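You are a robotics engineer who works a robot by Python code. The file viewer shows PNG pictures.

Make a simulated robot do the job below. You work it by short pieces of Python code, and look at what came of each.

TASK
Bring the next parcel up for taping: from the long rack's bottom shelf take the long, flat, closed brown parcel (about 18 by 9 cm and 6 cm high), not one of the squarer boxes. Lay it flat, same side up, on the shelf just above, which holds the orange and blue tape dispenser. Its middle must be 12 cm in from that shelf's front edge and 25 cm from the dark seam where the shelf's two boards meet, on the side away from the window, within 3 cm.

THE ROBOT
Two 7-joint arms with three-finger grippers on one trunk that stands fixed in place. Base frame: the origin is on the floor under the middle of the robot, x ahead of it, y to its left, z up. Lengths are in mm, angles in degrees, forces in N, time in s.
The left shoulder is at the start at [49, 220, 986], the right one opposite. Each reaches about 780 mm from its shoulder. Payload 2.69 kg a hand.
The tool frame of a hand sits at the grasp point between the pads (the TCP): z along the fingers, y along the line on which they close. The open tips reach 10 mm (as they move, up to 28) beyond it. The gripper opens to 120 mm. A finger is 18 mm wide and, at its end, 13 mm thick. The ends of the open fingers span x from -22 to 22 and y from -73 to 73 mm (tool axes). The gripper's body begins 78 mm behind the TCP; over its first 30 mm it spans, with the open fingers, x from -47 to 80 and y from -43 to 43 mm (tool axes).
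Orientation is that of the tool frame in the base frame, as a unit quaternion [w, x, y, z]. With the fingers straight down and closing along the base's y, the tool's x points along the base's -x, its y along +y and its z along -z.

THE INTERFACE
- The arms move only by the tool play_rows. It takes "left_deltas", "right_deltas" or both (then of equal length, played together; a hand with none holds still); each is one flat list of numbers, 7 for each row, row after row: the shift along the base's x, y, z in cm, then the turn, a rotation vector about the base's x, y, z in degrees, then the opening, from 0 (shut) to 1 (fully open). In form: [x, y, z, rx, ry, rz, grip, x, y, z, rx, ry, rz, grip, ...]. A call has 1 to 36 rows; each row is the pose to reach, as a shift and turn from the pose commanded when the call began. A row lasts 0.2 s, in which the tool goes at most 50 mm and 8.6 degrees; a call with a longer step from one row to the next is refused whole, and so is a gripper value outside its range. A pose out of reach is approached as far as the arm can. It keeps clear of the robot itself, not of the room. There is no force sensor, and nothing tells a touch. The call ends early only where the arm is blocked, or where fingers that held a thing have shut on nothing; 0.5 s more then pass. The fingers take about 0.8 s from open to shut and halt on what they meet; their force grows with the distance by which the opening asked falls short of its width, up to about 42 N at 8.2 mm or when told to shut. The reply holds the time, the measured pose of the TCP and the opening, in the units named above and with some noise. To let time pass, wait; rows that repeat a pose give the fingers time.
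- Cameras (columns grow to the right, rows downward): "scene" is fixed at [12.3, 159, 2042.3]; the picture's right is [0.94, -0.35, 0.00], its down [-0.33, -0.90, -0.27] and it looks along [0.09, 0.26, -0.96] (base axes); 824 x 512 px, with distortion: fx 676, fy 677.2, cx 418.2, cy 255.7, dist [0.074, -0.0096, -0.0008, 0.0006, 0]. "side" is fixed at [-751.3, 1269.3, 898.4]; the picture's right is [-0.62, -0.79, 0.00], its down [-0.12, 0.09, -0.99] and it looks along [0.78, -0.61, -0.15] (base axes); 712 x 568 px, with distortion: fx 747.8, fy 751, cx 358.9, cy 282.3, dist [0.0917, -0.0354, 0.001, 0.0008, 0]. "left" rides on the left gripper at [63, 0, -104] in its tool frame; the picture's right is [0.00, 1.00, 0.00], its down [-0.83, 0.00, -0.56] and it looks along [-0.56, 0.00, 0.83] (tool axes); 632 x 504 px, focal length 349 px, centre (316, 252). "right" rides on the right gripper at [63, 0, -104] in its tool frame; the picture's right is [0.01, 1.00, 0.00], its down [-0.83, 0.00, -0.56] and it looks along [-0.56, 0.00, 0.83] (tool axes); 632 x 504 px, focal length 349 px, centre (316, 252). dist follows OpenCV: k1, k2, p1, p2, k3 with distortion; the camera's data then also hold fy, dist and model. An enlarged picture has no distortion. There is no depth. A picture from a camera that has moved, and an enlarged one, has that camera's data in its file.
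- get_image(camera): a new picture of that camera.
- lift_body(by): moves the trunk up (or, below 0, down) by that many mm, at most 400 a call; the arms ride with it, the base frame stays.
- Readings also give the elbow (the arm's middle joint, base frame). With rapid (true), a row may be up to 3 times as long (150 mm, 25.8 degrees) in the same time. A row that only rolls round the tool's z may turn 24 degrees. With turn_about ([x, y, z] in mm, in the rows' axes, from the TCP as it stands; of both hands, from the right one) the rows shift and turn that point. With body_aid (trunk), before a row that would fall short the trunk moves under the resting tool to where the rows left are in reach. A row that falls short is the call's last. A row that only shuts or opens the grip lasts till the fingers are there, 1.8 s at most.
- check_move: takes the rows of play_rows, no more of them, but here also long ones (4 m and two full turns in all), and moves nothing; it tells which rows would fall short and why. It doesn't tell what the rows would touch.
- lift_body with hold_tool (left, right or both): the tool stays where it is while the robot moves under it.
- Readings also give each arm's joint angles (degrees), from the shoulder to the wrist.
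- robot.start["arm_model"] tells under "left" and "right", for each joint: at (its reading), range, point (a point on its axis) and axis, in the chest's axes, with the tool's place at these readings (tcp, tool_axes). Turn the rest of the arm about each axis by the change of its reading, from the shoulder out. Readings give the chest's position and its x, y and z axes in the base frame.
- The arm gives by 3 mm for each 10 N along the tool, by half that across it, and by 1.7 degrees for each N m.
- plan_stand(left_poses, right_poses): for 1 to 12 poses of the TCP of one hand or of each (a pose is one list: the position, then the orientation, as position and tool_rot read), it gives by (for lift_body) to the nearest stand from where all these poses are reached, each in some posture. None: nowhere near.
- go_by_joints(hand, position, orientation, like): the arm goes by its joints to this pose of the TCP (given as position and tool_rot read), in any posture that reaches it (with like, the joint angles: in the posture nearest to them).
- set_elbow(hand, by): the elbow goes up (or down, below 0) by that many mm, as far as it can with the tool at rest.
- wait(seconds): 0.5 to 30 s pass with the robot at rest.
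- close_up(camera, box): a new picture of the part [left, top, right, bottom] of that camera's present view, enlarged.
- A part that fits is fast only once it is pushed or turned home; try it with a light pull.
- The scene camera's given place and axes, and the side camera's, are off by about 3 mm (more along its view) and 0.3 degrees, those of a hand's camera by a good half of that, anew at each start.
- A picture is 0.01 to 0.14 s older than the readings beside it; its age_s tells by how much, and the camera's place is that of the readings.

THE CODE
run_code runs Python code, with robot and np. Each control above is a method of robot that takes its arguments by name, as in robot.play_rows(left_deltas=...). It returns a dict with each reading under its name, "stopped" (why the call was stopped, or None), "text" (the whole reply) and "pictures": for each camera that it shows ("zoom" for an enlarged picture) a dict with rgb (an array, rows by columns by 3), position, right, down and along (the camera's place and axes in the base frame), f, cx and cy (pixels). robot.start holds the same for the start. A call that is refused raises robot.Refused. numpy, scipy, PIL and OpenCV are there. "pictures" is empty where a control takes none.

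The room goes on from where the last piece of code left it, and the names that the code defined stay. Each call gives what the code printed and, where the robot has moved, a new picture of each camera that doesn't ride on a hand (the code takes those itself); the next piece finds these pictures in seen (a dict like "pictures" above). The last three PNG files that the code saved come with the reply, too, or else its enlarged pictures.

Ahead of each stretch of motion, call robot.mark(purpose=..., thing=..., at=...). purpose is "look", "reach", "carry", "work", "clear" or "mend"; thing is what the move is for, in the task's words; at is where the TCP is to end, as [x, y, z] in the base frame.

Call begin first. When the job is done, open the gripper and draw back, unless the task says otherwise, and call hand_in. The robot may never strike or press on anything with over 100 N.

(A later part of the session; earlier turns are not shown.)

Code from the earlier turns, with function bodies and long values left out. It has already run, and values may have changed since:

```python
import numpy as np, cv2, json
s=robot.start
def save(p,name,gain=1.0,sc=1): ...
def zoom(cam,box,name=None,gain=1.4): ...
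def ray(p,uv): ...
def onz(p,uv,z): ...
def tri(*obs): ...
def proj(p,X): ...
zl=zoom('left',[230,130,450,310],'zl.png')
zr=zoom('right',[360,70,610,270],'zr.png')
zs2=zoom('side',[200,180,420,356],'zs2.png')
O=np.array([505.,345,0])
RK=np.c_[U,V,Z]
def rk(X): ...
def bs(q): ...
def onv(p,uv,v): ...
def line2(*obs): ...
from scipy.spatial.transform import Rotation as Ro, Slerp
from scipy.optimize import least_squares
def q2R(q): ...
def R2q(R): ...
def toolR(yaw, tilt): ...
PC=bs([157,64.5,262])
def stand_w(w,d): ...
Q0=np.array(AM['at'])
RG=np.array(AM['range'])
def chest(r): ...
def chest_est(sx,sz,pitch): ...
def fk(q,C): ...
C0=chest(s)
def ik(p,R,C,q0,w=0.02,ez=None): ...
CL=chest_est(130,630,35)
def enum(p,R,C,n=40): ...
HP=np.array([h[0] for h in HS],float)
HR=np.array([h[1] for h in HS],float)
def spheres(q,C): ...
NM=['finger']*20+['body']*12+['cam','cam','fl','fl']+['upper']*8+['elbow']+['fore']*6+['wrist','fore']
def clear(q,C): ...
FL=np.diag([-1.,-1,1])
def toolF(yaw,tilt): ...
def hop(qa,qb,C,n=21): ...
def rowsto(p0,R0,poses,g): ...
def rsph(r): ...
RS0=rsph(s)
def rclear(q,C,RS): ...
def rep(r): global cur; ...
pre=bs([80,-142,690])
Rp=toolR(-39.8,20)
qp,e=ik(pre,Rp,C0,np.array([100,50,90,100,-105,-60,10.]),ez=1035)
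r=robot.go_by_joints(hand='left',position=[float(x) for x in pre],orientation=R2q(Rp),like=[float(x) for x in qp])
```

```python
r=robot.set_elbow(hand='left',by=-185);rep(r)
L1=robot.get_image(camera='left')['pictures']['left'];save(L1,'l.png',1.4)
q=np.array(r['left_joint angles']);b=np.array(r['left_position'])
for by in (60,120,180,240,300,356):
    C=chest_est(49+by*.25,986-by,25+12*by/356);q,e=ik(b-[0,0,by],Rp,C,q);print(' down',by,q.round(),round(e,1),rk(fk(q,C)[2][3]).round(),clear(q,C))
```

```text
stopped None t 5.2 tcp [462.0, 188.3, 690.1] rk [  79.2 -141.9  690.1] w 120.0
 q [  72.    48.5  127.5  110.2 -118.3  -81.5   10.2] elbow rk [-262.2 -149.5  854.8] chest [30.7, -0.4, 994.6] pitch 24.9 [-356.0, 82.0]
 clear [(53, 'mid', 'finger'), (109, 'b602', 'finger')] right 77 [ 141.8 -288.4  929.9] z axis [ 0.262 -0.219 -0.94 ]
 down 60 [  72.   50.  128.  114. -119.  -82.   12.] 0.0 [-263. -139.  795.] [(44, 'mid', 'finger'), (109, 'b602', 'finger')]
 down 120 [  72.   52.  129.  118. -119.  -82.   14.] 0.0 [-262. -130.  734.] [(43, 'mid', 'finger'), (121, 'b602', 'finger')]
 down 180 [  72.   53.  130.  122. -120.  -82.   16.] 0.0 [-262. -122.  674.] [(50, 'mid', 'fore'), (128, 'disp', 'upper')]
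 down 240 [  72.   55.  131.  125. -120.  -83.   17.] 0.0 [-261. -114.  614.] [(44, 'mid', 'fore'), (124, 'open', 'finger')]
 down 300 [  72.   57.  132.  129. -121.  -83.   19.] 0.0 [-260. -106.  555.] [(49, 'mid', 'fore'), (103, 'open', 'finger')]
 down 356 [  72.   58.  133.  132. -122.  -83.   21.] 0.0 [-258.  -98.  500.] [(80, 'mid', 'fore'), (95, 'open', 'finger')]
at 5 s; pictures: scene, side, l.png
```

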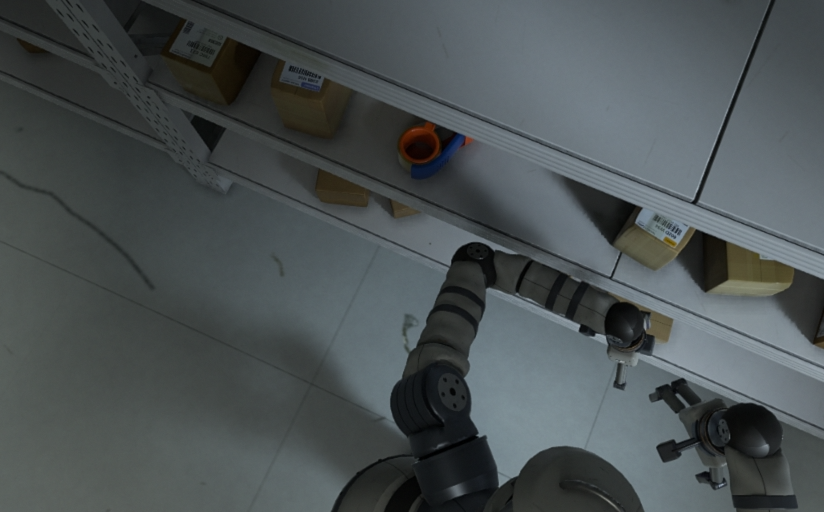

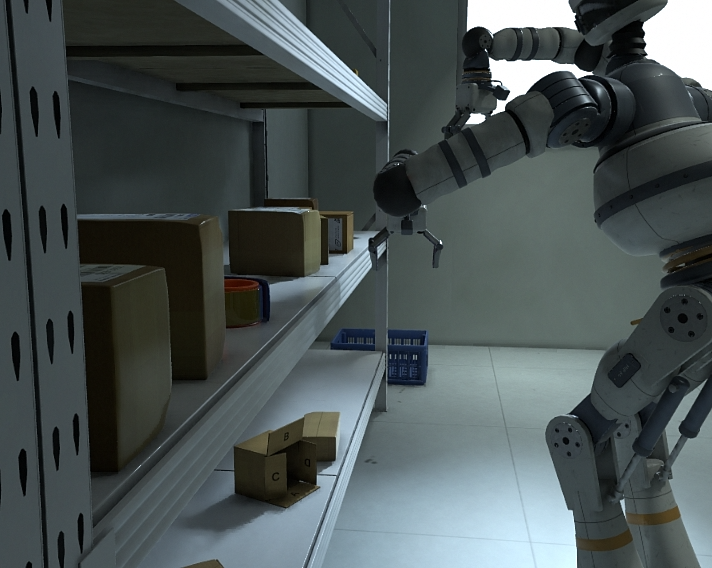

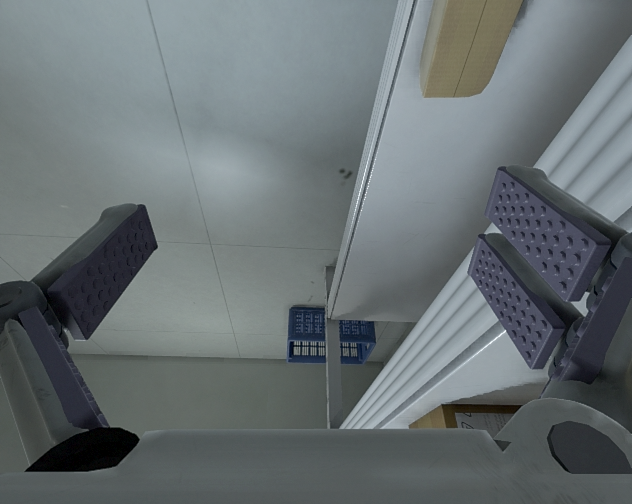

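```python
print('beam lower',line2((zl,(406,216)),(zr,(538,208)),(zs2,(352,548)),(L1,(580,105))),'beam top/board edge',rk(onz(L1,(440,372),667)))
before=zoom('scene',[380,80,720,330]);before_side=robot.get_image(camera='side')['pictures']['side']
robot.mark(purpose='reach',thing='long flat brown parcel',at=[float(x) for x in PC])
r=robot.lift_body(by=-350);rep(r)
L2=robot.get_image(camera='left')['pictures']['left'];save(L2,'l.png',1.4)
R2=robot.get_image(camera='right')['pictures']['right'];save(R2,'r.png',1.4)
```

```text
beam lower (array([ -9.4, 604.6]), array([-0.4,  2.4, -0.5, -1.5])) beam top/board edge [292.6 -13.2 667. ]
stopped None t 9.8 tcp [461.8, 188.7, 340.7] rk [  78.7 -141.8  340.7] w 120.0
 q [ 133.3   63.3   74.7  130.1 -115.4  -59.6   33.2] elbow rk [-240.5  -66.   615.4] chest [116.9, 0.3, 650.1] pitch 47.7 [-6.0, 432.0]
 clear [(-1, 'mid', 'upper'), (95, 'open', 'finger')] right 78 [ 142.  -288.1  581.1] z axis [ 0.267 -0.218 -0.939]
at 10 s; pictures: scene, side, l.png, r.png
```

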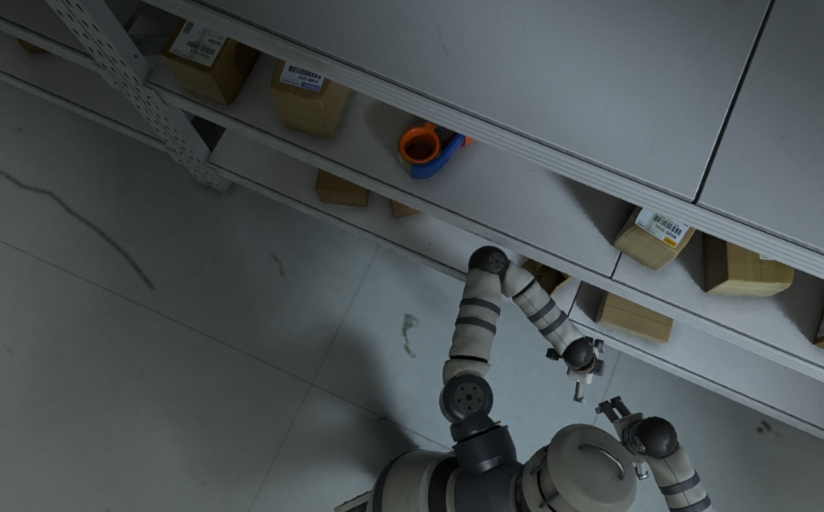

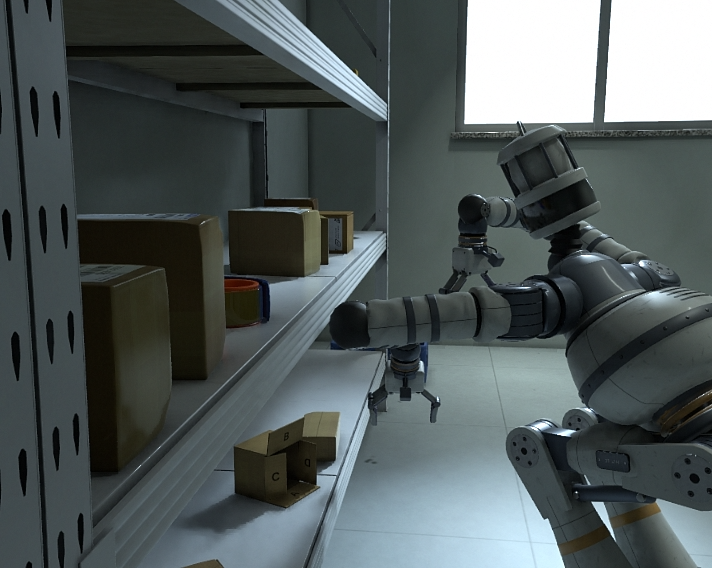

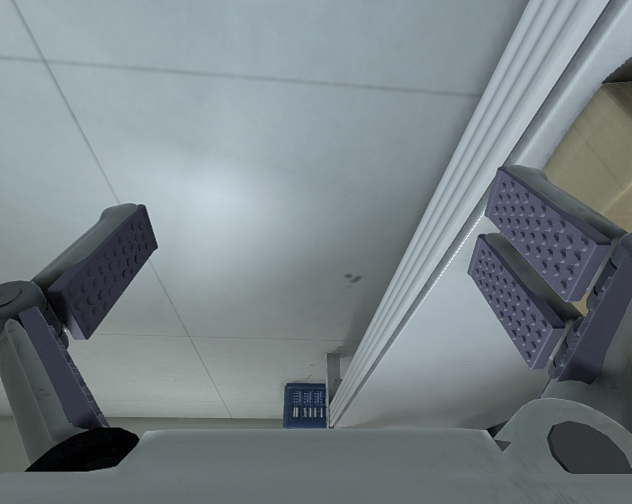

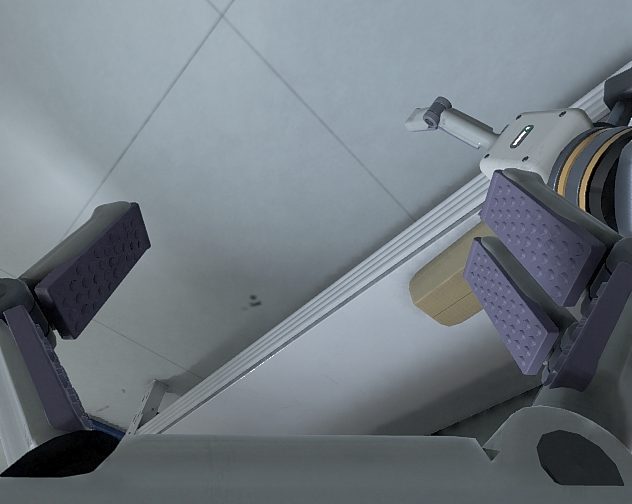

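```python
z1=zoom('side',[290,270,410,366],'z1.png',1.9);z2=zoom('scene',[440,215,560,290],'z2.png',1.7);z3=zoom('scene',[510,240,700,358],'z3.png',1.7)
CL=chest(cur);q=np.array(cur['left_joint angles']);b=np.array(cur['left_position'])
print(fk(q,CL)[0],fk(q,CL)[2].round(),cur['right_joint angles'],cur['right_elbow'])
for ez in (660,615,580,550,520,490,460,430):
    q,e=ik(b,Rp,CL,q,ez=ez);print(ez,q.round(),round(e,1),rk(fk(q,CL)[2][3]).round(),clear(q,CL))
```

```text
[462.9338496  188.24645816 340.49386653] [[130. 154. 635.]
 [130. 220. 635.]
 [170. 299. 632.]
 [285. 468. 616.]
 [340. 402. 590.]
 [405. 236. 548.]
 [419. 224. 496.]] [162.5, 6.9, 97.0, 97.5, 115.6, 96.0, -86.5] [391.4, -228.3, 760.8]
660 [ 152.   59.   53.  130. -114.  -50.   38.] 0.0 [-228.  -64.  660.] [(-4, 'mid', 'upper'), (95, 'open', 'finger')]
615 [ 133.   64.   75.  130. -115.  -60.   33.] 0.0 [-245.  -67.  615.] [(-1, 'mid', 'upper'), (95, 'open', 'finger')]
580 [ 115.   64.   95.  130. -117.  -67.   29.] 0.0 [-254.  -74.  580.] [(10, 'mid', 'upper'), (95, 'open', 'finger')]
550 [ 101.   63.  112.  130. -118.  -73.   25.] 0.0 [-259.  -83.  550.] [(33, 'mid', 'upper'), (95, 'open', 'finger')]
520 [  89.   59.  126.  130. -120.  -80.   22.] 0.0 [-260.  -95.  520.] [(62, 'mid', 'upper'), (95, 'open', 'finger')]
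490 [  79.   55.  138.  130. -122.  -86.   18.] 0.0 [-258. -110.  490.] [(88, 'mid', 'fore'), (95, 'open', 'finger')]
460 [  73.   49.  147.  130. -125.  -92.   14.] 0.2 [-252. -126.  463.] [(95, 'open', 'finger'), (96, 'mid', 'wrist')]
430 [  73.   49.  147.  130. -126.  -93.   14.] 1.7 [-250. -127.  461.] [(96, 'open', 'finger'), (97, 'mid', 'wrist')]
at 10 s; pictures: z1.png, z2.png, z3.png
```

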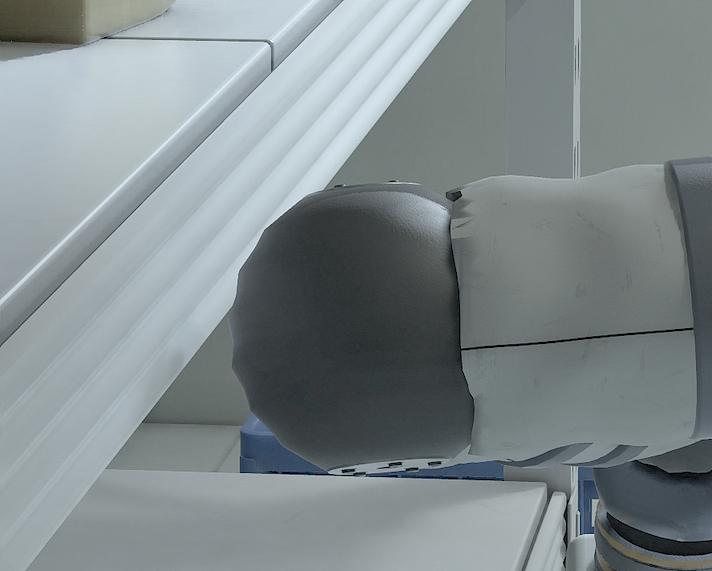

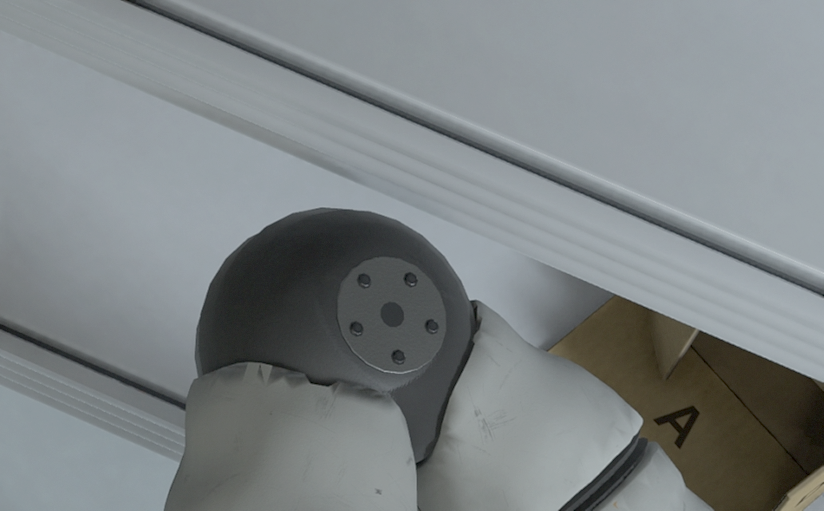

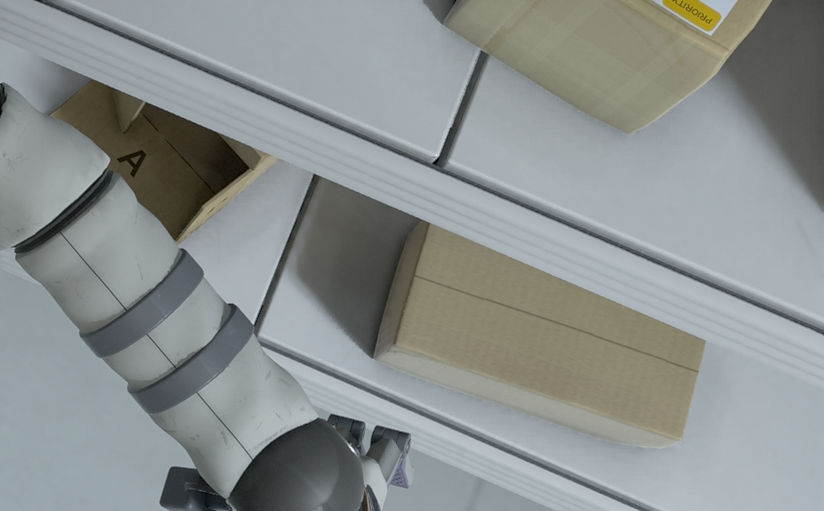

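```python
MID=RG.mean(1);HALF=(RG[:,1]-RG[:,0])/2
def ikp(p,R,C,q0):
    def f(q):
        a,b,P=fk(q,C);return np.concatenate([a-p,200*Ro.from_matrix(b@R.T).as_rotvec(),3*(q-MID)/HALF])
    r=least_squares(f,np.clip(q0,RG[:,0]+.01,RG[:,1]-.01),bounds=(RG[:,0],RG[:,1]));return r.x,np.linalg.norm(r.fun[:6])
qn=np.array(cur['left_joint angles']);print(ikp(b,Rp,CL,qn+[-30,0,30,0,0,0,0])[0].round(1),qn)
OBS={'low':([-1150,-16,185],[1150,500,234]),'mid':([-1150,-12,605],[1150,500,668]),'top':([-1150,-14,1040],[1150,500,1115]),
 'open':([-190,60,233],[-5,280,345]),'flap':([-170,55,233],[-45,160,382]),'b602':([-25,50,667],[140,260,815]),'disp':([-540,35,667],[-350,230,740])}
def spheres(q,C):
    p,R,P=fk(q,C);t=np.linspace(0,1,8)[:,None]
    X=np.r_[p+HP@R.T,P[1]+t*(P[3]-P[1]),P[3]+t*(P[5]-P[3]),[P[4]]];r=np.r_[HR,[46]*8,[46,43,42,42,42,42,42,46],45]
    return X,r
def toolT(yaw,tilt,roll):
    ax=np.array([np.cos(np.radians(yaw)),np.sin(np.radians(yaw)),0]);return Ro.from_rotvec(ax*np.radians(roll)).as_matrix()@toolR(yaw,tilt)
print('parcel from scene',[rk(onz(z3,uv,290)) for uv in ((395,345),(681,439),(415,276),(699,372))],rk(onz(z3,(374,357),234)))
for w,tilt,roll in (([79,-142,341],20,0),([120,-110,320],30,8),([145,-60,315],36,14),([155,0,315],38,15),([160,45,315],38,14),([160,66,310],36,10),([160,66,290],35,4),([160,64,268],33,0),([160,64,268],28,0),([160,64,290],33,0),([150,0,295],33,0),([130,-60,300],33,0),([90,-100,310],33,0),([20,-115,320],33,0),([-50,-115,340],33,0)):
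    R=toolT(-39.8,tilt,roll);q,e=ikp(bs(w),R,CL,qn);q2,e2=ik(bs(w),R,CL,q,ez=480)
    print(w,tilt,roll,q.round(),rk(fk(q,CL)[2][3]).round(),clear(q,CL),'| low',q2.round()[2],clear(q2,CL))
```

```text
[ 134.6   63.4   73.2  130.2 -115.1  -58.9   33.3] [ 133.3   63.3   74.7  130.1 -115.4  -59.6   33.2]
parcel from scene [array([ 77.5,  15.1, 290. ]), array([253.2,  31.9, 290. ]), array([ 74. ,  60.1, 290. ]), array([250.1,  75. , 290. ])] [ 77.8  18.3 234. ]
[79, -142, 341] 20 0 [ 135.   63.   73.  130. -115.  -59.   33.] [-244.  -66.  619.] [(8, 'mid', 'upper'), (108, 'disp', 'upper')] | low 141.0 [(102, 'mid', 'wrist'), (110, 'low', 'finger')]
[120, -110, 320] 30 8 [ 122.   61.   80.  125. -135.  -54.   37.] [-235.  -68.  586.] [(13, 'mid', 'upper'), (84, 'low', 'finger')] | low 133.0 [(84, 'low', 'finger'), (113, 'mid', 'fore')]
[145, -60, 315] 36 14 [ 117.   60.   84.  116. -142.  -47.   32.] [-234.  -71.  573.] [(21, 'mid', 'upper'), (80, 'low', 'finger')] | low 132.0 [(80, 'low', 'finger'), (109, 'mid', 'wrist')]
[155, 0, 315] 38 15 [ 121.   59.   82.  104. -134.  -37.   21.] [-228.  -68.  581.] [(15, 'mid', 'upper'), (63, 'low', 'finger')] | low 136.0 [(63, 'low', 'finger'), (64, 'open', 'cam')]
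[160, 45, 315] 38 14 [ 129.   56.   72.   92. -118.  -28.   10.] [-210.  -62.  600.] [(1, 'mid', 'fore'), (29, 'open', 'cam')] | low 139.0 [(29, 'open', 'cam'), (48, 'low', 'finger')]
[160, 66, 310] 36 10 [154.  39.  27.  83. -43.  -5. -37.] [-134.  -66.  677.] [(-39, 'mid', 'fore'), (19, 'open', 'cam')] | low 140.0 [(19, 'open', 'cam'), (48, 'low', 'finger')]
[160, 66, 290] 35 4 [144.  43.  42.  75. -46. -16. -40.] [-150.  -60.  638.] [(-29, 'mid', 'fore'), (16, 'open', 'cam')] | low 139.0 [(16, 'open', 'cam'), (35, 'low', 'finger')]
[160, 64, 268] 33 0 [138.  42.  47.  68. -40. -22. -46.] [-142.  -62.  616.] [(-8, 'mid', 'fore'), (17, 'low', 'finger')] | low 136.0 [(17, 'low', 'finger'), (17, 'open', 'cam')]
[160, 64, 268] 28 0 [140.  38.  42.  66. -40. -26. -42.] [-122.  -65.  626.] [(-20, 'mid', 'fore'), (18, 'low', 'finger')] | low 138.0 [(18, 'low', 'finger'), (22, 'open', 'cam')]
[160, 64, 290] 33 0 [142.  43.  46.  71. -43. -23. -43.] [-147.  -61.  632.] [(-27, 'mid', 'fore'), (17, 'open', 'cam')] | low 141.0 [(17, 'open', 'cam'), (39, 'low', 'finger')]
[150, 0, 295] 33 0 [156.  39.  25.  92. -42.  -6. -32.] [-137.  -66.  684.] [(-28, 'mid', 'fore'), (44, 'low', 'finger')] | low 137.0 [(44, 'low', 'finger'), (52, 'open', 'cam')]
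[130, -60, 300] 33 0 [ 127.   61.   73.  109. -116.  -35.   19.] [-236.  -67.  596.] [(10, 'mid', 'upper'), (49, 'low', 'finger')] | low 138.0 [(49, 'low', 'finger'), (87, 'mid', 'wrist')]
[90, -100, 310] 33 0 [ 118.   70.   82.  123. -125.  -41.   25.] [-281.  -81.  589.] [(25, 'mid', 'upper'), (62, 'low', 'finger')] | low 147.0 [(62, 'low', 'finger'), (96, 'open', 'finger')]
[20, -115, 320] 33 0 [ 110.   85.   87.  134. -126.  -38.   20.] [-349. -114.  609.] [(50, 'mid', 'fore'), (76, 'low', 'finger')] | low 147.0 [(75, 'low', 'finger'), (75, 'mid', 'fore')]
[-50, -115, 340] 33 0 [ 103.  102.   91.  138. -113.  -30.    3.] [-403. -163.  655.] [(76, 'mid', 'fore'), (88, 'flap', 'finger')] | low 37.0 [(90, 'flap', 'finger'), (95, 'mid', 'wrist')]
at 10 s; pictures: none, as the robot has not moved
```

```python
for nm,F,q0 in (('same',np.eye(3),[100,45,120,66,-105,-59,-27.]),('flip',FL,[100,45,120,66,75,59,-27.])):
  for w in ([160,64,268],[160,64,290],[160,64,330],[150,0,300],[130,-60,310]):
    for tilt in (20,28,35,42):
        R=toolT(-39.8,tilt,0)@F;q,e=ikp(bs(w),R,CL,np.array(q0))
        print(nm,w,tilt,q.round(),rk(fk(q,CL)[2][3]).round(),clear(q,CL))
```

```text
same [160, 64, 268] 20 [142.  31.  37.  60. -39. -33. -38.] [-91. -73. 634.] [(-31, 'mid', 'fore'), (20, 'low', 'finger')]
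same [160, 64, 268] 28 [140.  38.  42.  66. -40. -26. -42.] [-122.  -65.  626.] [(-20, 'mid', 'fore'), (18, 'low', 'finger')]
same [160, 64, 268] 35 [136.  44.  49.  69. -40. -21. -48.] [-149.  -62.  610.] [(-6, 'mid', 'fore'), (15, 'open', 'cam')]
same [160, 64, 268] 42 [129.  49.  60.  70. -38. -18. -58.] [-175.  -63.  589.] [(7, 'mid', 'upper'), (10, 'open', 'cam')]
same [160, 64, 290] 20 [146.  32.  37.  63. -41. -35. -35.] [-97. -71. 650.] [(-44, 'mid', 'fore'), (39, 'open', 'cam')]
same [160, 64, 290] 28 [144.  39.  41.  69. -43. -27. -39.] [-128.  -64.  642.] [(-38, 'mid', 'fore'), (24, 'open', 'cam')]
same [160, 64, 290] 35 [140.  45.  48.  72. -43. -22. -44.] [-155.  -60.  627.] [(-21, 'mid', 'fore'), (15, 'open', 'cam')]
same [160, 64, 290] 42 [133.  50.  57.  74. -41. -19. -53.] [-181.  -60.  605.] [(-4, 'mid', 'fore'), (10, 'open', 'cam')]
same [160, 64, 330] 20 [152.  34.  36.  68. -44. -38. -32.] [-108.  -71.  676.] [(-45, 'mid', 'fore'), (27, 'b602', 'fore')]
same [160, 64, 330] 28 [151.  41.  40.  73. -46. -30. -34.] [-140.  -63.  667.] [(-45, 'mid', 'fore'), (43, 'b602', 'fore')]
same [160, 64, 330] 35 [148.  47.  45.  77. -47. -25. -38.] [-166.  -60.  653.] [(-45, 'mid', 'fore'), (30, 'open', 'cam')]
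same [160, 64, 330] 42 [142.  52.  53.  79. -46. -20. -45.] [-191.  -59.  632.] [(-31, 'mid', 'fore'), (16, 'open', 'cam')]
same [150, 0, 300] 20 [157.  33.  28.  86. -54. -23. -14.] [-108.  -74.  694.] [(-23, 'mid', 'fore'), (46, 'b602', 'fore')]
same [150, 0, 300] 28 [158.  35.  24.  91. -46. -12. -24.] [-122.  -71.  696.] [(-24, 'mid', 'fore'), (50, 'low', 'finger')]
same [150, 0, 300] 35 [156.  41.  26.  93. -41.  -5. -34.] [-146.  -65.  683.] [(-29, 'mid', 'fore'), (49, 'low', 'finger')]
same [150, 0, 300] 42 [150.  48.  34.  95. -41.  -1. -42.] [-179.  -60.  658.] [(-30, 'mid', 'fore'), (48, 'low', 'finger')]
same [130, -60, 310] 20 [148.  49.  52. 105. -98. -40.  18.] [-177.  -60.  656.] [(-14, 'mid', 'fore'), (62, 'low', 'finger')]
same [130, -60, 310] 28 [ 136.   58.   66.  108. -109.  -39.   19.] [-218.  -62.  618.] [(-3, 'mid', 'fore'), (60, 'low', 'finger')]
same [130, -60, 310] 35 [ 126.   63.   76.  111. -116.  -35.   19.] [-245.  -69.  596.] [(12, 'mid', 'upper'), (59, 'low', 'finger')]
same [130, -60, 310] 42 [ 115.   66.   85.  112. -123.  -28.   19.] [-267.  -78.  577.] [(26, 'mid', 'upper'), (58, 'low', 'finger')]
flip [160, 64, 268] 20 [123.  41.  81.  60.  98.  50. -23.] [-133.  -70.  572.] [(18, 'mid', 'fore'), (20, 'low', 'finger')]
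flip [160, 64, 268] 28 [120.  46.  85.  66.  98.  42. -26.] [-161.  -68.  564.] [(18, 'low', 'finger'), (24, 'mid', 'upper')]
flip [160, 64, 268] 35 [115.  49.  89.  69. 101.  36. -31.] [-182.  -70.  554.] [(17, 'low', 'finger'), (32, 'mid', 'upper')]
flip [160, 64, 268] 42 [108.  52.  96.  70. 105.  30. -39.] [-200.  -76.  539.] [(16, 'low', 'finger'), (30, 'flap', 'wrist')]
flip [160, 64, 290] 20 [126.  42.  81.  63.  97.  52. -22.] [-139.  -66.  584.] [(4, 'mid', 'fore'), (42, 'low', 'finger')]
flip [160, 64, 290] 28 [123.  47.  84.  69.  98.  44. -24.] [-167.  -65.  576.] [(13, 'mid', 'fore'), (40, 'low', 'finger')]
flip [160, 64, 290] 35 [118.  51.  88.  72. 100.  37. -28.] [-188.  -67.  566.] [(22, 'mid', 'upper'), (39, 'low', 'finger')]
flip [160, 64, 290] 42 [112.  54.  94.  74. 104.  31. -35.] [-206.  -72.  552.] [(34, 'mid', 'upper'), (38, 'low', 'finger')]
flip [160, 64, 330] 20 [131.  44.  81.  68.  97.  56. -19.] [-148.  -62.  604.] [(-23, 'mid', 'fore'), (68, 'b602', 'fore')]
flip [160, 64, 330] 28 [127.  50.  84.  73.  97.  48. -21.] [-176.  -62.  595.] [(-12, 'mid', 'fore'), (80, 'b602', 'fore')]
flip [160, 64, 330] 35 [123.  54.  87.  77.  99.  41. -24.] [-198.  -64.  586.] [(0, 'mid', 'fore'), (76, 'open', 'body')]
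flip [160, 64, 330] 42 [118.  57.  92.  79. 102.  34. -29.] [-216.  -68.  573.] [(15, 'mid', 'fore'), (63, 'open', 'body')]
flip [150, 0, 300] 20 [130.  49.  76.  86.  87.  50.  -2.] [-173.  -61.  601.] [(-7, 'mid', 'fore'), (52, 'low', 'finger')]
flip [150, 0, 300] 28 [127.  54.  77.  91.  84.  41.  -2.] [-199.  -62.  594.] [(2, 'mid', 'fore'), (50, 'low', 'finger')]
flip [150, 0, 300] 35 [124.  57.  78.  93.  83.  32.  -3.] [-218.  -65.  588.] [(10, 'mid', 'upper'), (49, 'low', 'finger')]
flip [150, 0, 300] 42 [121.  60.  78.  95.  83.  23.  -5.] [-233.  -69.  582.] [(15, 'mid', 'upper'), (48, 'low', 'finger')]
flip [130, -60, 310] 20 [132.  54.  74. 105.  76.  51.  15.] [-199.  -61.  609.] [(-3, 'mid', 'fore'), (62, 'low', 'finger')]
flip [130, -60, 310] 28 [129.  59.  75. 108.  70.  43.  17.] [-225.  -64.  602.] [(6, 'mid', 'upper'), (60, 'low', 'finger')]
flip [130, -60, 310] 35 [126.  63.  75. 111.  64.  34.  19.] [-245.  -69.  596.] [(11, 'mid', 'upper'), (59, 'low', 'finger')]
flip [130, -60, 310] 42 [123.  66.  74. 112.  56.  25.  23.] [-260.  -74.  592.] [(17, 'mid', 'upper'), (58, 'low', 'finger')]
at 10 s; pictures: none, as the robot has not moved
```

```python
RS=rsph(cur);OBS['parcel']=([70,12,233],[252,118,292])
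for w,ez in (([150,-90,335],490),([160,-50,335],490),([160,-50,335],520)):
    qp,e=ik(bs(w),toolF(-39.6,40),CL,np.array([85,55,130,110,60,50,15.]),ez=ez);print(w,qp.round(),round(e,1),hop(qn,qp,CL))
    for t in np.linspace(0,1,11):
        q=qn+t*(qp-qn);p,R,P=fk(q,CL);print('  ',round(t,1),rk(p).round(),(R[:,2]@RK).round(2),rk(P[3]).round(),rk(P[5]).round(),clear(q,CL),rclear(q,CL,RS))
def Cby(by): return chest_est(49+81*by/350,986-by,25+22.7*by/350)
for by in (150,100,50):
  for yaw in (-20,10,45.5):
    q,e=ikp(bs([-250,115,704]),toolF(yaw,38),Cby(by),np.array([100,90,100,99,70,60,40.]));print(by,yaw,q.round(),round(e,1),rk(fk(q,Cby(by))[2][3]).round(),clear(q,Cby(by)))
```

```text
[150, -90, 335] [ 79.  55. 135. 118.  54.  56.  10.] 0.0 (238, 0, 9, 425)
   0.0 [  80. -141.  340.] [ 0.34  0.03 -0.94] [-244.  -66.  616.] [   5. -148.  548.] [(9, 'mid', 'upper'), (89, 'parcel', 'finger')] 79
   0.1 [ 107. -210.  357.] [ 0.44 -0.28 -0.85] [-241.  -67.  604.] [  11. -147.  545.] [(9, 'mid', 'upper'), (116, 'disp', 'upper')] 76
   0.2 [ 140. -257.  398.] [ 0.56 -0.5  -0.66] [-239.  -68.  591.] [  16. -146.  542.] [(12, 'mid', 'upper'), (124, 'disp', 'upper')] 51
   0.3 [ 174. -272.  450.] [ 0.7  -0.58 -0.41] [-238.  -70.  578.] [  20. -143.  539.] [(18, 'mid', 'upper'), (132, 'disp', 'upper')] 33
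   0.4 [ 207. -255.  496.] [ 0.84 -0.52 -0.18] [-238.  -74.  565.] [  23. -140.  536.] [(28, 'mid', 'upper'), (141, 'disp', 'upper')] 14
   0.5 [ 232. -211.  524.] [ 0.94 -0.34 -0.04] [-239.  -77.  551.] [  24. -136.  532.] [(39, 'mid', 'upper'), (150, 'disp', 'upper')] 4
   0.6 [ 244. -154.  523.] [ 0.99 -0.11 -0.02] [-241.  -82.  538.] [  25. -131.  528.] [(51, 'mid', 'upper'), (154, 'flap', 'fore')] 4
   0.7 [ 241. -102.  494.] [ 0.99  0.1  -0.13] [-244.  -88.  525.] [  23. -125.  523.] [(59, 'mid', 'finger'), (148, 'flap', 'fore')] 43
   0.8 [222. -69. 443.] [ 0.91  0.22 -0.34] [-249.  -95.  513.] [  20. -118.  518.] [(78, 'mid', 'upper'), (142, 'flap', 'fore')] 84
   0.9 [190. -65. 385.] [ 0.79  0.21 -0.57] [-254. -102.  501.] [  16. -110.  511.] [(88, 'mid', 'fore'), (92, 'parcel', 'finger')] 110
   1.0 [150. -90. 335.] [ 0.64  0.05 -0.77] [-261. -111.  490.] [   9. -102.  504.] [(41, 'parcel', 'finger'), (84, 'low', 'finger')] 123
[160, -50, 335] [ 82.  53. 136. 108.  60.  56.   1.] 0.0 (243, 0, 8, 436)
   0.0 [  80. -141.  340.] [ 0.34  0.03 -0.94] [-244.  -66.  616.] [   5. -148.  548.] [(9, 'mid', 'upper'), (89, 'parcel', 'finger')] 79
   0.1 [ 110. -205.  358.] [ 0.44 -0.28 -0.85] [-240.  -67.  604.] [  13. -143.  546.] [(9, 'mid', 'upper'), (117, 'disp', 'upper')] 76
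   0.2 [ 147. -246.  400.] [ 0.57 -0.49 -0.65] [-236.  -68.  592.] [  20. -138.  544.] [(11, 'mid', 'upper'), (124, 'disp', 'upper')] 53
   0.3 [ 186. -255.  453.] [ 0.72 -0.56 -0.4 ] [-234.  -69.  580.] [  26. -132.  542.] [(17, 'mid', 'upper'), (133, 'disp', 'upper')] 35
   0.4 [ 221. -230.  501.] [ 0.86 -0.48 -0.18] [-232.  -72.  567.] [  31. -125.  540.] [(25, 'mid', 'upper'), (142, 'disp', 'upper')] 20
   0.5 [ 246. -178.  529.] [ 0.96 -0.28 -0.04] [-232.  -75.  554.] [  34. -116.  536.] [(36, 'mid', 'upper'), (151, 'disp', 'upper')] 8
   0.6 [ 256. -115.  527.] [ 1.   -0.03 -0.02] [-233.  -80.  540.] [  36. -107.  532.] [(48, 'mid', 'upper'), (150, 'flap', 'fore')] 34
   0.7 [250. -58. 495.] [ 0.97  0.18 -0.14] [-235.  -85.  527.] [ 35. -97. 527.] [(33, 'mid', 'finger'), (136, 'b602', 'finger')] 79
   0.8 [228. -24. 442.] [ 0.89  0.28 -0.36] [-238.  -91.  514.] [ 32. -86. 521.] [(66, 'mid', 'wrist'), (124, 'parcel', 'finger')] 118
   0.9 [197. -21. 383.] [ 0.77  0.24 -0.59] [-242.  -98.  502.] [ 27. -74. 513.] [(65, 'mid', 'wrist'), (92, 'parcel', 'finger')] 133
   1.0 [160. -50. 335.] [ 0.64  0.05 -0.77] [-248. -107.  490.] [ 19. -62. 504.] [(25, 'parcel', 'finger'), (67, 'mid', 'wrist')] 150
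[160, -50, 335] [ 92.  58. 122. 108.  62.  49.   5.] 0.0 (221, 0, 9, 432)
   0.0 [  80. -141.  340.] [ 0.34  0.03 -0.94] [-244.  -66.  616.] [   5. -148.  548.] [(9, 'mid', 'upper'), (89, 'parcel', 'finger')] 79
   0.1 [ 104. -202.  354.] [ 0.42 -0.27 -0.86] [-242.  -67.  607.] [  11. -142.  545.] [(9, 'mid', 'upper'), (114, 'disp', 'upper')] 79
   0.2 [ 136. -241.  391.] [ 0.54 -0.48 -0.69] [-240.  -68.  597.] [  16. -135.  542.] [(10, 'mid', 'upper'), (120, 'disp', 'upper')] 61
   0.3 [ 172. -251.  438.] [ 0.69 -0.56 -0.46] [-239.  -69.  588.] [  20. -128.  539.] [(13, 'mid', 'upper'), (125, 'disp', 'upper')] 46
   0.4 [ 207. -230.  481.] [ 0.83 -0.5  -0.25] [-239.  -71.  578.] [  24. -120.  536.] [(19, 'mid', 'upper'), (132, 'disp', 'upper')] 29
   0.5 [ 233. -183.  507.] [ 0.94 -0.33 -0.12] [-239.  -73.  568.] [  26. -111.  532.] [(25, 'mid', 'upper'), (138, 'disp', 'upper')] 16
   0.6 [ 246. -125.  507.] [ 0.99 -0.1  -0.1 ] [-240.  -76.  558.] [  28. -102.  528.] [(33, 'mid', 'upper'), (144, 'disp', 'upper')] 32
   0.7 [243. -70. 480.] [ 0.98  0.1  -0.19] [-241.  -79.  548.] [ 28. -93. 523.] [(42, 'mid', 'upper'), (149, 'flap', 'fore')] 74
   0.8 [224. -34. 434.] [ 0.9   0.22 -0.38] [-243.  -83.  539.] [ 26. -83. 517.] [(51, 'mid', 'upper'), (127, 'parcel', 'finger')] 118
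   0.9 [195. -27. 380.] [ 0.78  0.21 -0.59] [-246.  -87.  529.] [ 23. -73. 511.] [(58, 'mid', 'fore'), (88, 'parcel', 'finger')] 137
   1.0 [160. -50. 335.] [ 0.64  0.05 -0.77] [-249.  -92.  520.] [ 19. -62. 504.] [(25, 'parcel', 'finger'), (66, 'mid', 'fore')] 150
150 -20 [112. 103. 107.  77. 119.  69. -49.] 0.0 [-441. -202.  852.] [(8, 'disp', 'body'), (19, 'mid', 'finger')]
150 10 [103. 111. 111.  99.  98.  52.  -1.] 0.0 [-460. -232.  874.] [(10, 'disp', 'finger'), (19, 'mid', 'finger')]
150 45.5 [105. 105. 114. 110.  65.  70.  57.] 0.0 [-445. -208.  863.] [(17, 'disp', 'finger'), (19, 'mid', 'finger')]
100 -20 [110. 101.  96.  76. 123.  61. -53.] 0.0 [-443. -202.  894.] [(8, 'disp', 'body'), (19, 'mid', 'finger')]
100 10 [101. 108. 102.  98.  95.  44.   0.] 0.0 [-462. -228.  914.] [(10, 'disp', 'finger'), (19, 'mid', 'finger')]
100 45.5 [103. 102. 103. 109.  59.  63.  62.] 0.0 [-446. -206.  902.] [(17, 'disp', 'finger'), (19, 'mid', 'finger')]
50 -20 [109.  97.  86.  73. 128.  53. -59.] 0.0 [-440. -197.  935.] [(8, 'disp', 'body'), (19, 'mid', 'finger')]
50 10 [ 99. 104.  93.  95.  92.  36.   2.] 0.0 [-460. -220.  951.] [(10, 'disp', 'finger'), (19, 'mid', 'finger')]
50 45.5 [102.  98.  93. 105.  53.  57.  68.] 0.0 [-442. -200.  941.] [(17, 'disp', 'finger'), (19, 'mid', 'finger')]
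at 10 s; pictures: none, as the robot has not moved
```

```python
def obox(c,half,yaw): return (np.array(c,float),np.array(half,float),Ro.from_euler('z',yaw,degrees=True).as_matrix())
def dbox(X,B):
    d=np.abs((X-B[0])@B[2])-B[1];return np.linalg.norm(np.maximum(d,0),axis=1)+np.minimum(d.max(1),0)
e1=np.array([.886,-.46,0]);e2=np.array([.46,.886,0]);A0=np.array([-69,25.5,0])
OB={k:obox((np.array(lo)+hi)/2,(np.array(hi)-lo)/2,0) for k,(lo,hi) in OBS.items() if k not in('open','flap','parcel')}
OB['open']=obox(A0-57*e1+70*e2+[0,0,287],[60,72,54],-27.4);OB['flap']=obox(A0-57*e1+46*e2+[0,0,357],[60,12,24],-27.4)
OB['parcel']=obox([160,65.5,262],[89,45,29],5)
FP=np.array([(x,y,z) for x in(-22,0,22) for y in(60,73) for z in(10,-5,-20,-38)]+[(x,y,z) for x in(-9,9) for y in(-60,-73) for z in(10,-5,-20,-38)],float)
def clear2(q,C,n=3,skip=()):
    X,r=spheres(q,C);p,R,P=fk(q,C);keep=[i for i in range(len(r)) if not(i<20 and i%5<2)]
    X=np.r_[X[keep],p+FP@R.T];r=np.r_[r[keep],np.zeros(len(FP))];nm=[NM[i] for i in keep]+['pad']*len(FP);X=(X-O)@RK;best=[]
    for k,B in OB.items():
        if k in skip: continue
        d=dbox(X,B)-r;i=d.argmin();best.append((round(d[i]),k,nm[i]))
    return sorted(best)[:n]
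for w,tilt,roll in (([79,-142,341],20,0),([120,-100,325],33,10),([150,-50,315],43,17),([160,0,312],46,18),([160,45,312],46,17),([160,70,308],46,14),([160,70,295],46,9),([160,67,282],45,4),([160,65.5,270],45,0),([160,65.5,270],42,0),([160,60,290],47,5),([150,0,300],48,15),([130,-60,300],48,15),([90,-100,310],45,5),([20,-115,320],45,0),([-50,-115,340],45,0)):
    R=toolT(-39.5,tilt,roll);q,e=ikp(bs(w),R,CL,qn);q2,e2_=ik(bs(w),R,CL,q,ez=490)
    print(w,tilt,roll,q.round(),rk(fk(q,CL)[2][3]).round(),clear2(q,CL),'\n      low',q2.round(),clear2(q2,CL))
```

```text
[79, -142, 341] 20 0 [ 135.   63.   73.  130. -115.  -59.   34.] [-244.  -66.  619.] [(8, 'mid', 'upper'), (91, 'parcel', 'pad'), (105, 'low', 'pad')] 
      low [  80.   55.  138.  130. -122.  -86.   18.] [(91, 'parcel', 'pad'), (95, 'mid', 'fore'), (105, 'low', 'pad')]
[120, -100, 325] 33 10 [ 119.   63.   83.  126. -139.  -53.   36.] [-247.  -72.  581.] [(18, 'mid', 'upper'), (49, 'parcel', 'pad'), (84, 'low', 'pad')] 
      low [  78.   56.  131.  126. -139.  -68.   16.] [(49, 'parcel', 'pad'), (84, 'low', 'pad'), (106, 'mid', 'upper')]
[150, -50, 315] 43 17 [ 106.   62.   93.  116. -153.  -41.   32.] [-251.  -80.  552.] [(21, 'parcel', 'pad'), (40, 'mid', 'upper'), (77, 'low', 'pad')] 
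      low [  79.   56.  128.  116. -148.  -49.   13.] [(21, 'parcel', 'pad'), (77, 'low', 'pad'), (103, 'open', 'cam')]
[160, 0, 312] 46 18 [ 105.   61.   96.  104. -146.  -31.   22.] [-248.  -80.  549.] [(18, 'parcel', 'pad'), (43, 'mid', 'upper'), (59, 'low', 'pad')] 
      low [  80.   55.  129.  104. -140.  -40.    2.] [(18, 'parcel', 'pad'), (59, 'low', 'pad'), (78, 'open', 'cam')]
[160, 45, 312] 46 17 [ 113.   60.   89.   94. -130.  -23.   10.] [-236.  -73.  563.] [(17, 'parcel', 'pad'), (28, 'mid', 'upper'), (44, 'low', 'pad')] 
      low [  83.   53.  132.   94. -127.  -38.  -14.] [(17, 'parcel', 'pad'), (44, 'low', 'pad'), (58, 'flap', 'cam')]
[160, 70, 308] 46 14 [ 125.   57.   72.   85. -107.  -14.   -4.] [-216.  -65.  588.] [(5, 'parcel', 'pad'), (10, 'mid', 'upper'), (43, 'low', 'pad')] 
      low [  85.   51.  133.   85. -115.  -38.  -25.] [(5, 'parcel', 'pad'), (43, 'low', 'pad'), (45, 'open', 'cam')]
[160, 70, 295] 46 9 [136.  51.  52.  80. -48.  -6. -50.] [-188.  -60.  612.] [(-5, 'mid', 'fore'), (8, 'parcel', 'pad'), (36, 'low', 'pad')] 
      low [  87.   50.  131.   80. -106.  -38.  -31.] [(8, 'parcel', 'pad'), (36, 'low', 'pad'), (42, 'flap', 'wrist')]
[160, 67, 282] 45 4 [130.  51.  60.  75. -43. -13. -56.] [-188.  -62.  594.] [(5, 'mid', 'upper'), (12, 'parcel', 'finger'), (29, 'low', 'pad')] 
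      low [ 89.  49. 130.  75. -98. -40. -35.] [(12, 'parcel', 'finger'), (29, 'low', 'pad'), (33, 'flap', 'wrist')]
[160, 65.5, 270] 45 0 [125.  51.  65.  70. -36. -18. -63.] [-185.  -64.  579.] [(4, 'parcel', 'finger'), (12, 'mid', 'upper'), (13, 'low', 'pad')] 
      low [ 90.  48. 127.  70. -90. -40. -40.] [(4, 'parcel', 'finger'), (13, 'low', 'pad'), (21, 'flap', 'wrist')]
[160, 65.5, 270] 42 0 [129.  49.  60.  70. -38. -18. -57.] [-175.  -62.  590.] [(7, 'mid', 'upper'), (7, 'parcel', 'finger'), (14, 'low', 'pad')] 
      low [ 91.  47. 128.  70. -95. -44. -36.] [(7, 'parcel', 'finger'), (14, 'low', 'pad'), (31, 'flap', 'fore')]
[160, 60, 290] 47 5 [130.  53.  60.  79. -46.  -9. -54.] [-198.  -62.  597.] [(4, 'mid', 'fore'), (10, 'parcel', 'pad'), (35, 'flap', 'wrist')] 
      low [  87.   51.  131.   79. -100.  -37.  -33.] [(10, 'parcel', 'pad'), (35, 'flap', 'wrist'), (36, 'low', 'pad')]
[150, 0, 300] 48 15 [ 100.   62.  100.  103. -143.  -25.   19.] [-259.  -86.  541.] [(2, 'parcel', 'pad'), (52, 'mid', 'upper'), (54, 'low', 'pad')] 
      low [  77.   57.  130.  103. -135.  -34.   -2.] [(2, 'parcel', 'pad'), (54, 'low', 'pad'), (67, 'open', 'cam')]
[130, -60, 300] 48 15 [  91.   66.  104.  117. -160.  -33.   33.] [-284.  -97.  535.] [(6, 'parcel', 'pad'), (59, 'low', 'pad'), (64, 'mid', 'upper')] 
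      low [  69.   60.  132.  117. -151.  -38.   14.] [(6, 'parcel', 'pad'), (59, 'low', 'pad'), (93, 'open', 'cam')]
[90, -100, 310] 45 5 [  96.   74.   97.  126. -150.  -31.   35.] [-313. -100.  567.] [(39, 'parcel', 'pad'), (50, 'mid', 'upper'), (61, 'low', 'pad')] 
      low [  54.   64.  147.  126. -138.  -42.   11.] [(39, 'parcel', 'pad'), (61, 'low', 'pad'), (109, 'open', 'body')]
[20, -115, 320] 45 0 [ 104.   89.   83.  133. -145.  -19.   32.] [-367. -127.  615.] [(62, 'mid', 'fore'), (69, 'low', 'pad'), (70, 'open', 'finger')] 
      low [  43.   85.  147.  132. -141.  -24.   26.] [(65, 'low', 'pad'), (71, 'parcel', 'pad'), (72, 'mid', 'fore')]
[-50, -115, 340] 45 0 [ 107.  106.   78.  136. -109.  -11.   -9.] [-416. -180.  657.] [(65, 'open', 'pad'), (88, 'low', 'pad'), (90, 'mid', 'fore')] 
      low [ 170.  127.   36.  136. -102.  -44.  -29.] [(66, 'open', 'pad'), (88, 'low', 'pad'), (93, 'flap', 'finger')]
at 10 s; pictures: none, as the robot has not moved
```

```python
from scipy.interpolate import PchipInterpolator
def path(keys,step=40,astep=7.5,ease=True):
    # keys: [(p,R),...] incl. start; smooth curve, evenly sampled
    R0=keys[0][1];Y=np.array([np.r_[p,Ro.from_matrix(R@R0.T).as_rotvec(degrees=True)] for p,R in keys])
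    cost=lambda D:np.maximum(np.linalg.norm(D[:,:3],axis=1)/step,np.linalg.norm(D[:,3:],axis=1)/astep)
    t=np.r_[0,np.cumsum(cost(np.diff(Y,axis=0)))];f=PchipInterpolator(t,Y);tt=np.linspace(0,t[-1],400);L=np.r_[0,np.cumsum(cost(np.diff(f(tt),axis=0)))]
    n=int(np.ceil(L[-1]+(1 if ease else 0)));w=np.ones(n)
    if ease and n>2:w[0]=w[-1]=.5
    y=f(np.interp(np.cumsum(w)/w.sum()*L[-1],L,tt))
    return [(a[:3],Ro.from_rotvec(a[3:],degrees=True).as_matrix()@R0) for a in y]
def here(): return np.array(cur['left_position']),q2R(cur['left_tool_rot'])
robot.mark(purpose='reach',thing='long flat brown parcel',at=[float(x) for x in bs([160,65,272])])
r=robot.set_elbow(hand='left',by=-140);rep(r)
if rk(r['left_elbow'])[2]<520:
    CMD=here();ps=path([CMD,(bs([125,-90,324]),toolT(-39.6,31,8)),(bs([155,-25,318]),toolT(-39.5,42,15))])
    rows=rowsto(*CMD,ps,1);print(len(ps),robot.check_move(left_deltas=rows)['text'])
    r=robot.play_rows(left_deltas=rows);rep(r);CMD=ps[-1]
    L3=robot.get_image(camera='left')['pictures']['left'];save(L3,'l.png',1.4);z1=zoom('side',[220,290,460,520],'z1.png',1.7)
```

```text
stopped None t 11.6 tcp [461.7, 188.6, 340.2] rk [  78.7 -141.9  340.2] w 120.0
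 q [  76.2   52.2  142.2  130.  -123.6  -88.7   16.2] elbow rk [-256.5 -119.5  476.2] chest [117.0, 0.3, 649.8] pitch 47.7 [-6.0, 432.0]
 clear [(89, 'parcel', 'finger'), (101, 'mid', 'wrist')] right 79 [ 142.  -288.1  580.6] z axis [ 0.266 -0.22  -0.939]
5 every row is in reach
stopped None t 13.0 tcp [597.5, 217.6, 319.3] rk [155.3 -26.  319.3] w 120.0
 q [  86.6   57.3  122.6  109.8 -138.6  -47.1    9. ] elbow rk [-257.7  -99.7  505.9] chest [116.8, 0.3, 650.5] pitch 47.7 [-6.0, 432.0]
 clear [(26, 'parcel', 'finger'), (84, 'low', 'finger')] right 149 [ 142.  -288.1  580.6] z axis [ 0.635 -0.272 -0.723]
at 13 s; pictures: scene, side, l.png, z1.png
```

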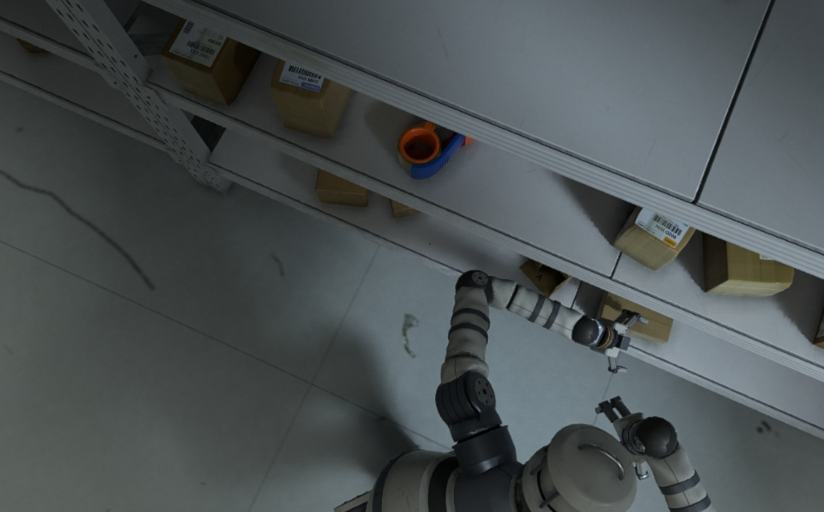

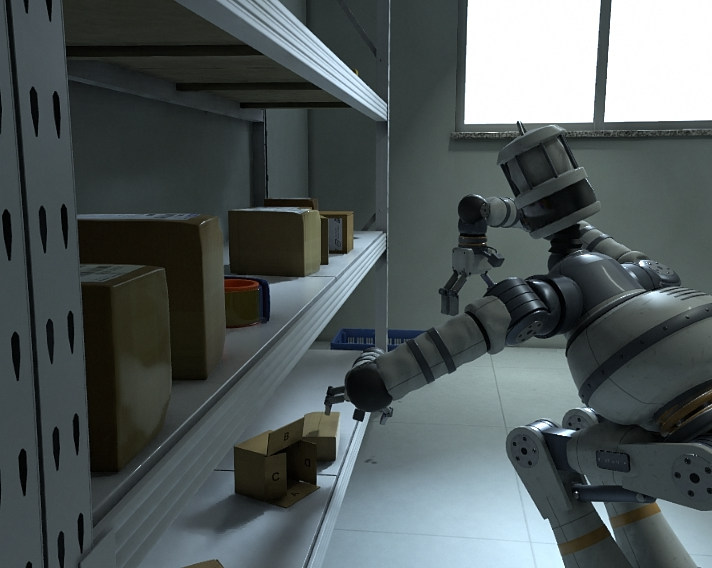

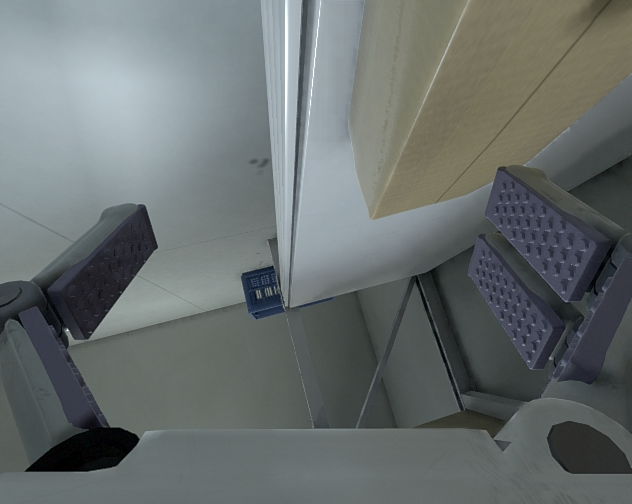

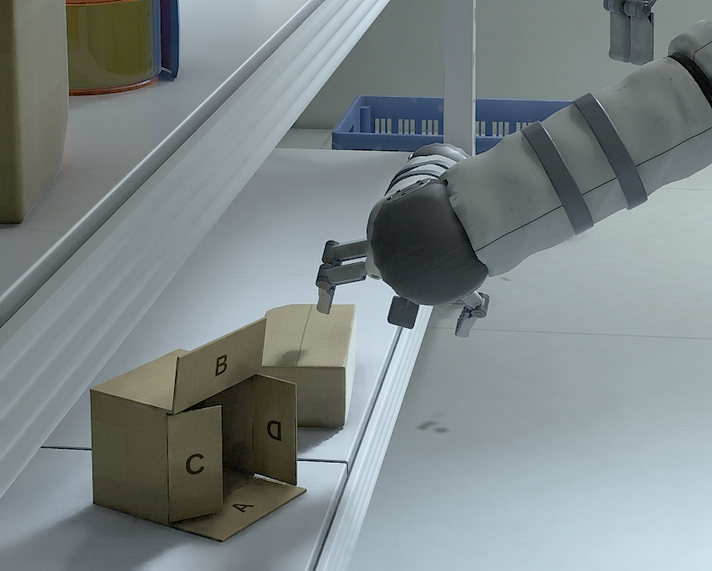

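```python
print('fr corner',[ (rk(a),b) for a,b in [tri((L3,(371,219)),(zl,(73,336)),(z3,(681,439)),(L1,(423,96)))]])
print('tape r',[ (rk(a),b) for a,b in [tri((L3,(436,202)),(zl,(117,364)),(z3,(699,372)),(L1,(454,97)))]])
for z in (288,291): print(z,[rk(onz(L3,uv,z)) for uv in ((371,219),(468,2),(436,202),(609,2),(630,76),(530,158))])
print('bottom',[rk(onz(L3,uv,234)) for uv in ((350,125),(364,2))])
def jac(q,C):
    p,R,_=fk(q,C);J=np.zeros((6,7))
    for i in range(7):
        d=np.zeros(7);d[i]=.01;a,b,_=fk(q+d,C);J[:3,i]=(a-p)/.01;J[3:,i]=200*Ro.from_matrix(b@R.T).as_rotvec()/.01
    return J
def simstep(q,p,R,C,k):
    q=q.copy()
    for it in range(6):
        a,b,_=fk(q,C);e=np.r_[p-a,200*Ro.from_matrix(R@b.T).as_rotvec()];J=jac(q,C);Jp=np.linalg.pinv(J);dq=Jp@e
        if it<3: dq+=(np.eye(7)-Jp@J)@((MID-q)/HALF**2)*k/3*130**2
        q=np.clip(q+dq,RG[:,0],RG[:,1])
    return q
for k in (0,.04,.07,.1):
    q=np.array([76.2,52.2,142.2,130,-123.6,-88.7,16.2])
    for p,R in ps:q=simstep(q,p,R,CL,k)
    print(k,q.round(1))
print(cur['left_joint angles'])
```

```text
fr corner [(array([250.1,  29.7, 285.4]), [2.3, 2.4, 5.2, 3.9])]
tape r [(array([247.5,  74.6, 284.5]), [1.8, 2.9, 4.3, 2.8])]
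288 [array([247.3,  27. , 288. ]), array([ 99.3,  15.2, 288. ]), array([242.6,  70.9, 288. ]), array([105.2,  60.7, 288. ]), array([141.5, 108.4, 288. ]), array([202.5, 110.4, 288. ])]
291 [array([237.8,  23.8, 291. ]), array([ 96.5,  12.5, 291. ]), array([233.4,  65.6, 291. ]), array([102.2,  55.9, 291. ]), array([136.9, 101.5, 291. ]), array([195.1, 103.3, 291. ])]
bottom [array([222.2,  24.1, 234. ]), array([142.2,  15.4, 234. ])]
0 [  72.3   49.8  142.7  109.9 -139.4  -54.3   -2.4]
0.04 [  80.9   55.3  129.9  109.9 -139.1  -49.     5.5]
0.07 [  86.6   57.6  122.1  109.9 -139.4  -46.3    9.7]
0.1 [  91.5   59.   115.6  109.9 -139.8  -44.2   13.1]
[86.6, 57.3, 122.6, 109.8, -138.6, -47.1, 9.0]
at 13 s; pictures: none, as the robot has not moved
```

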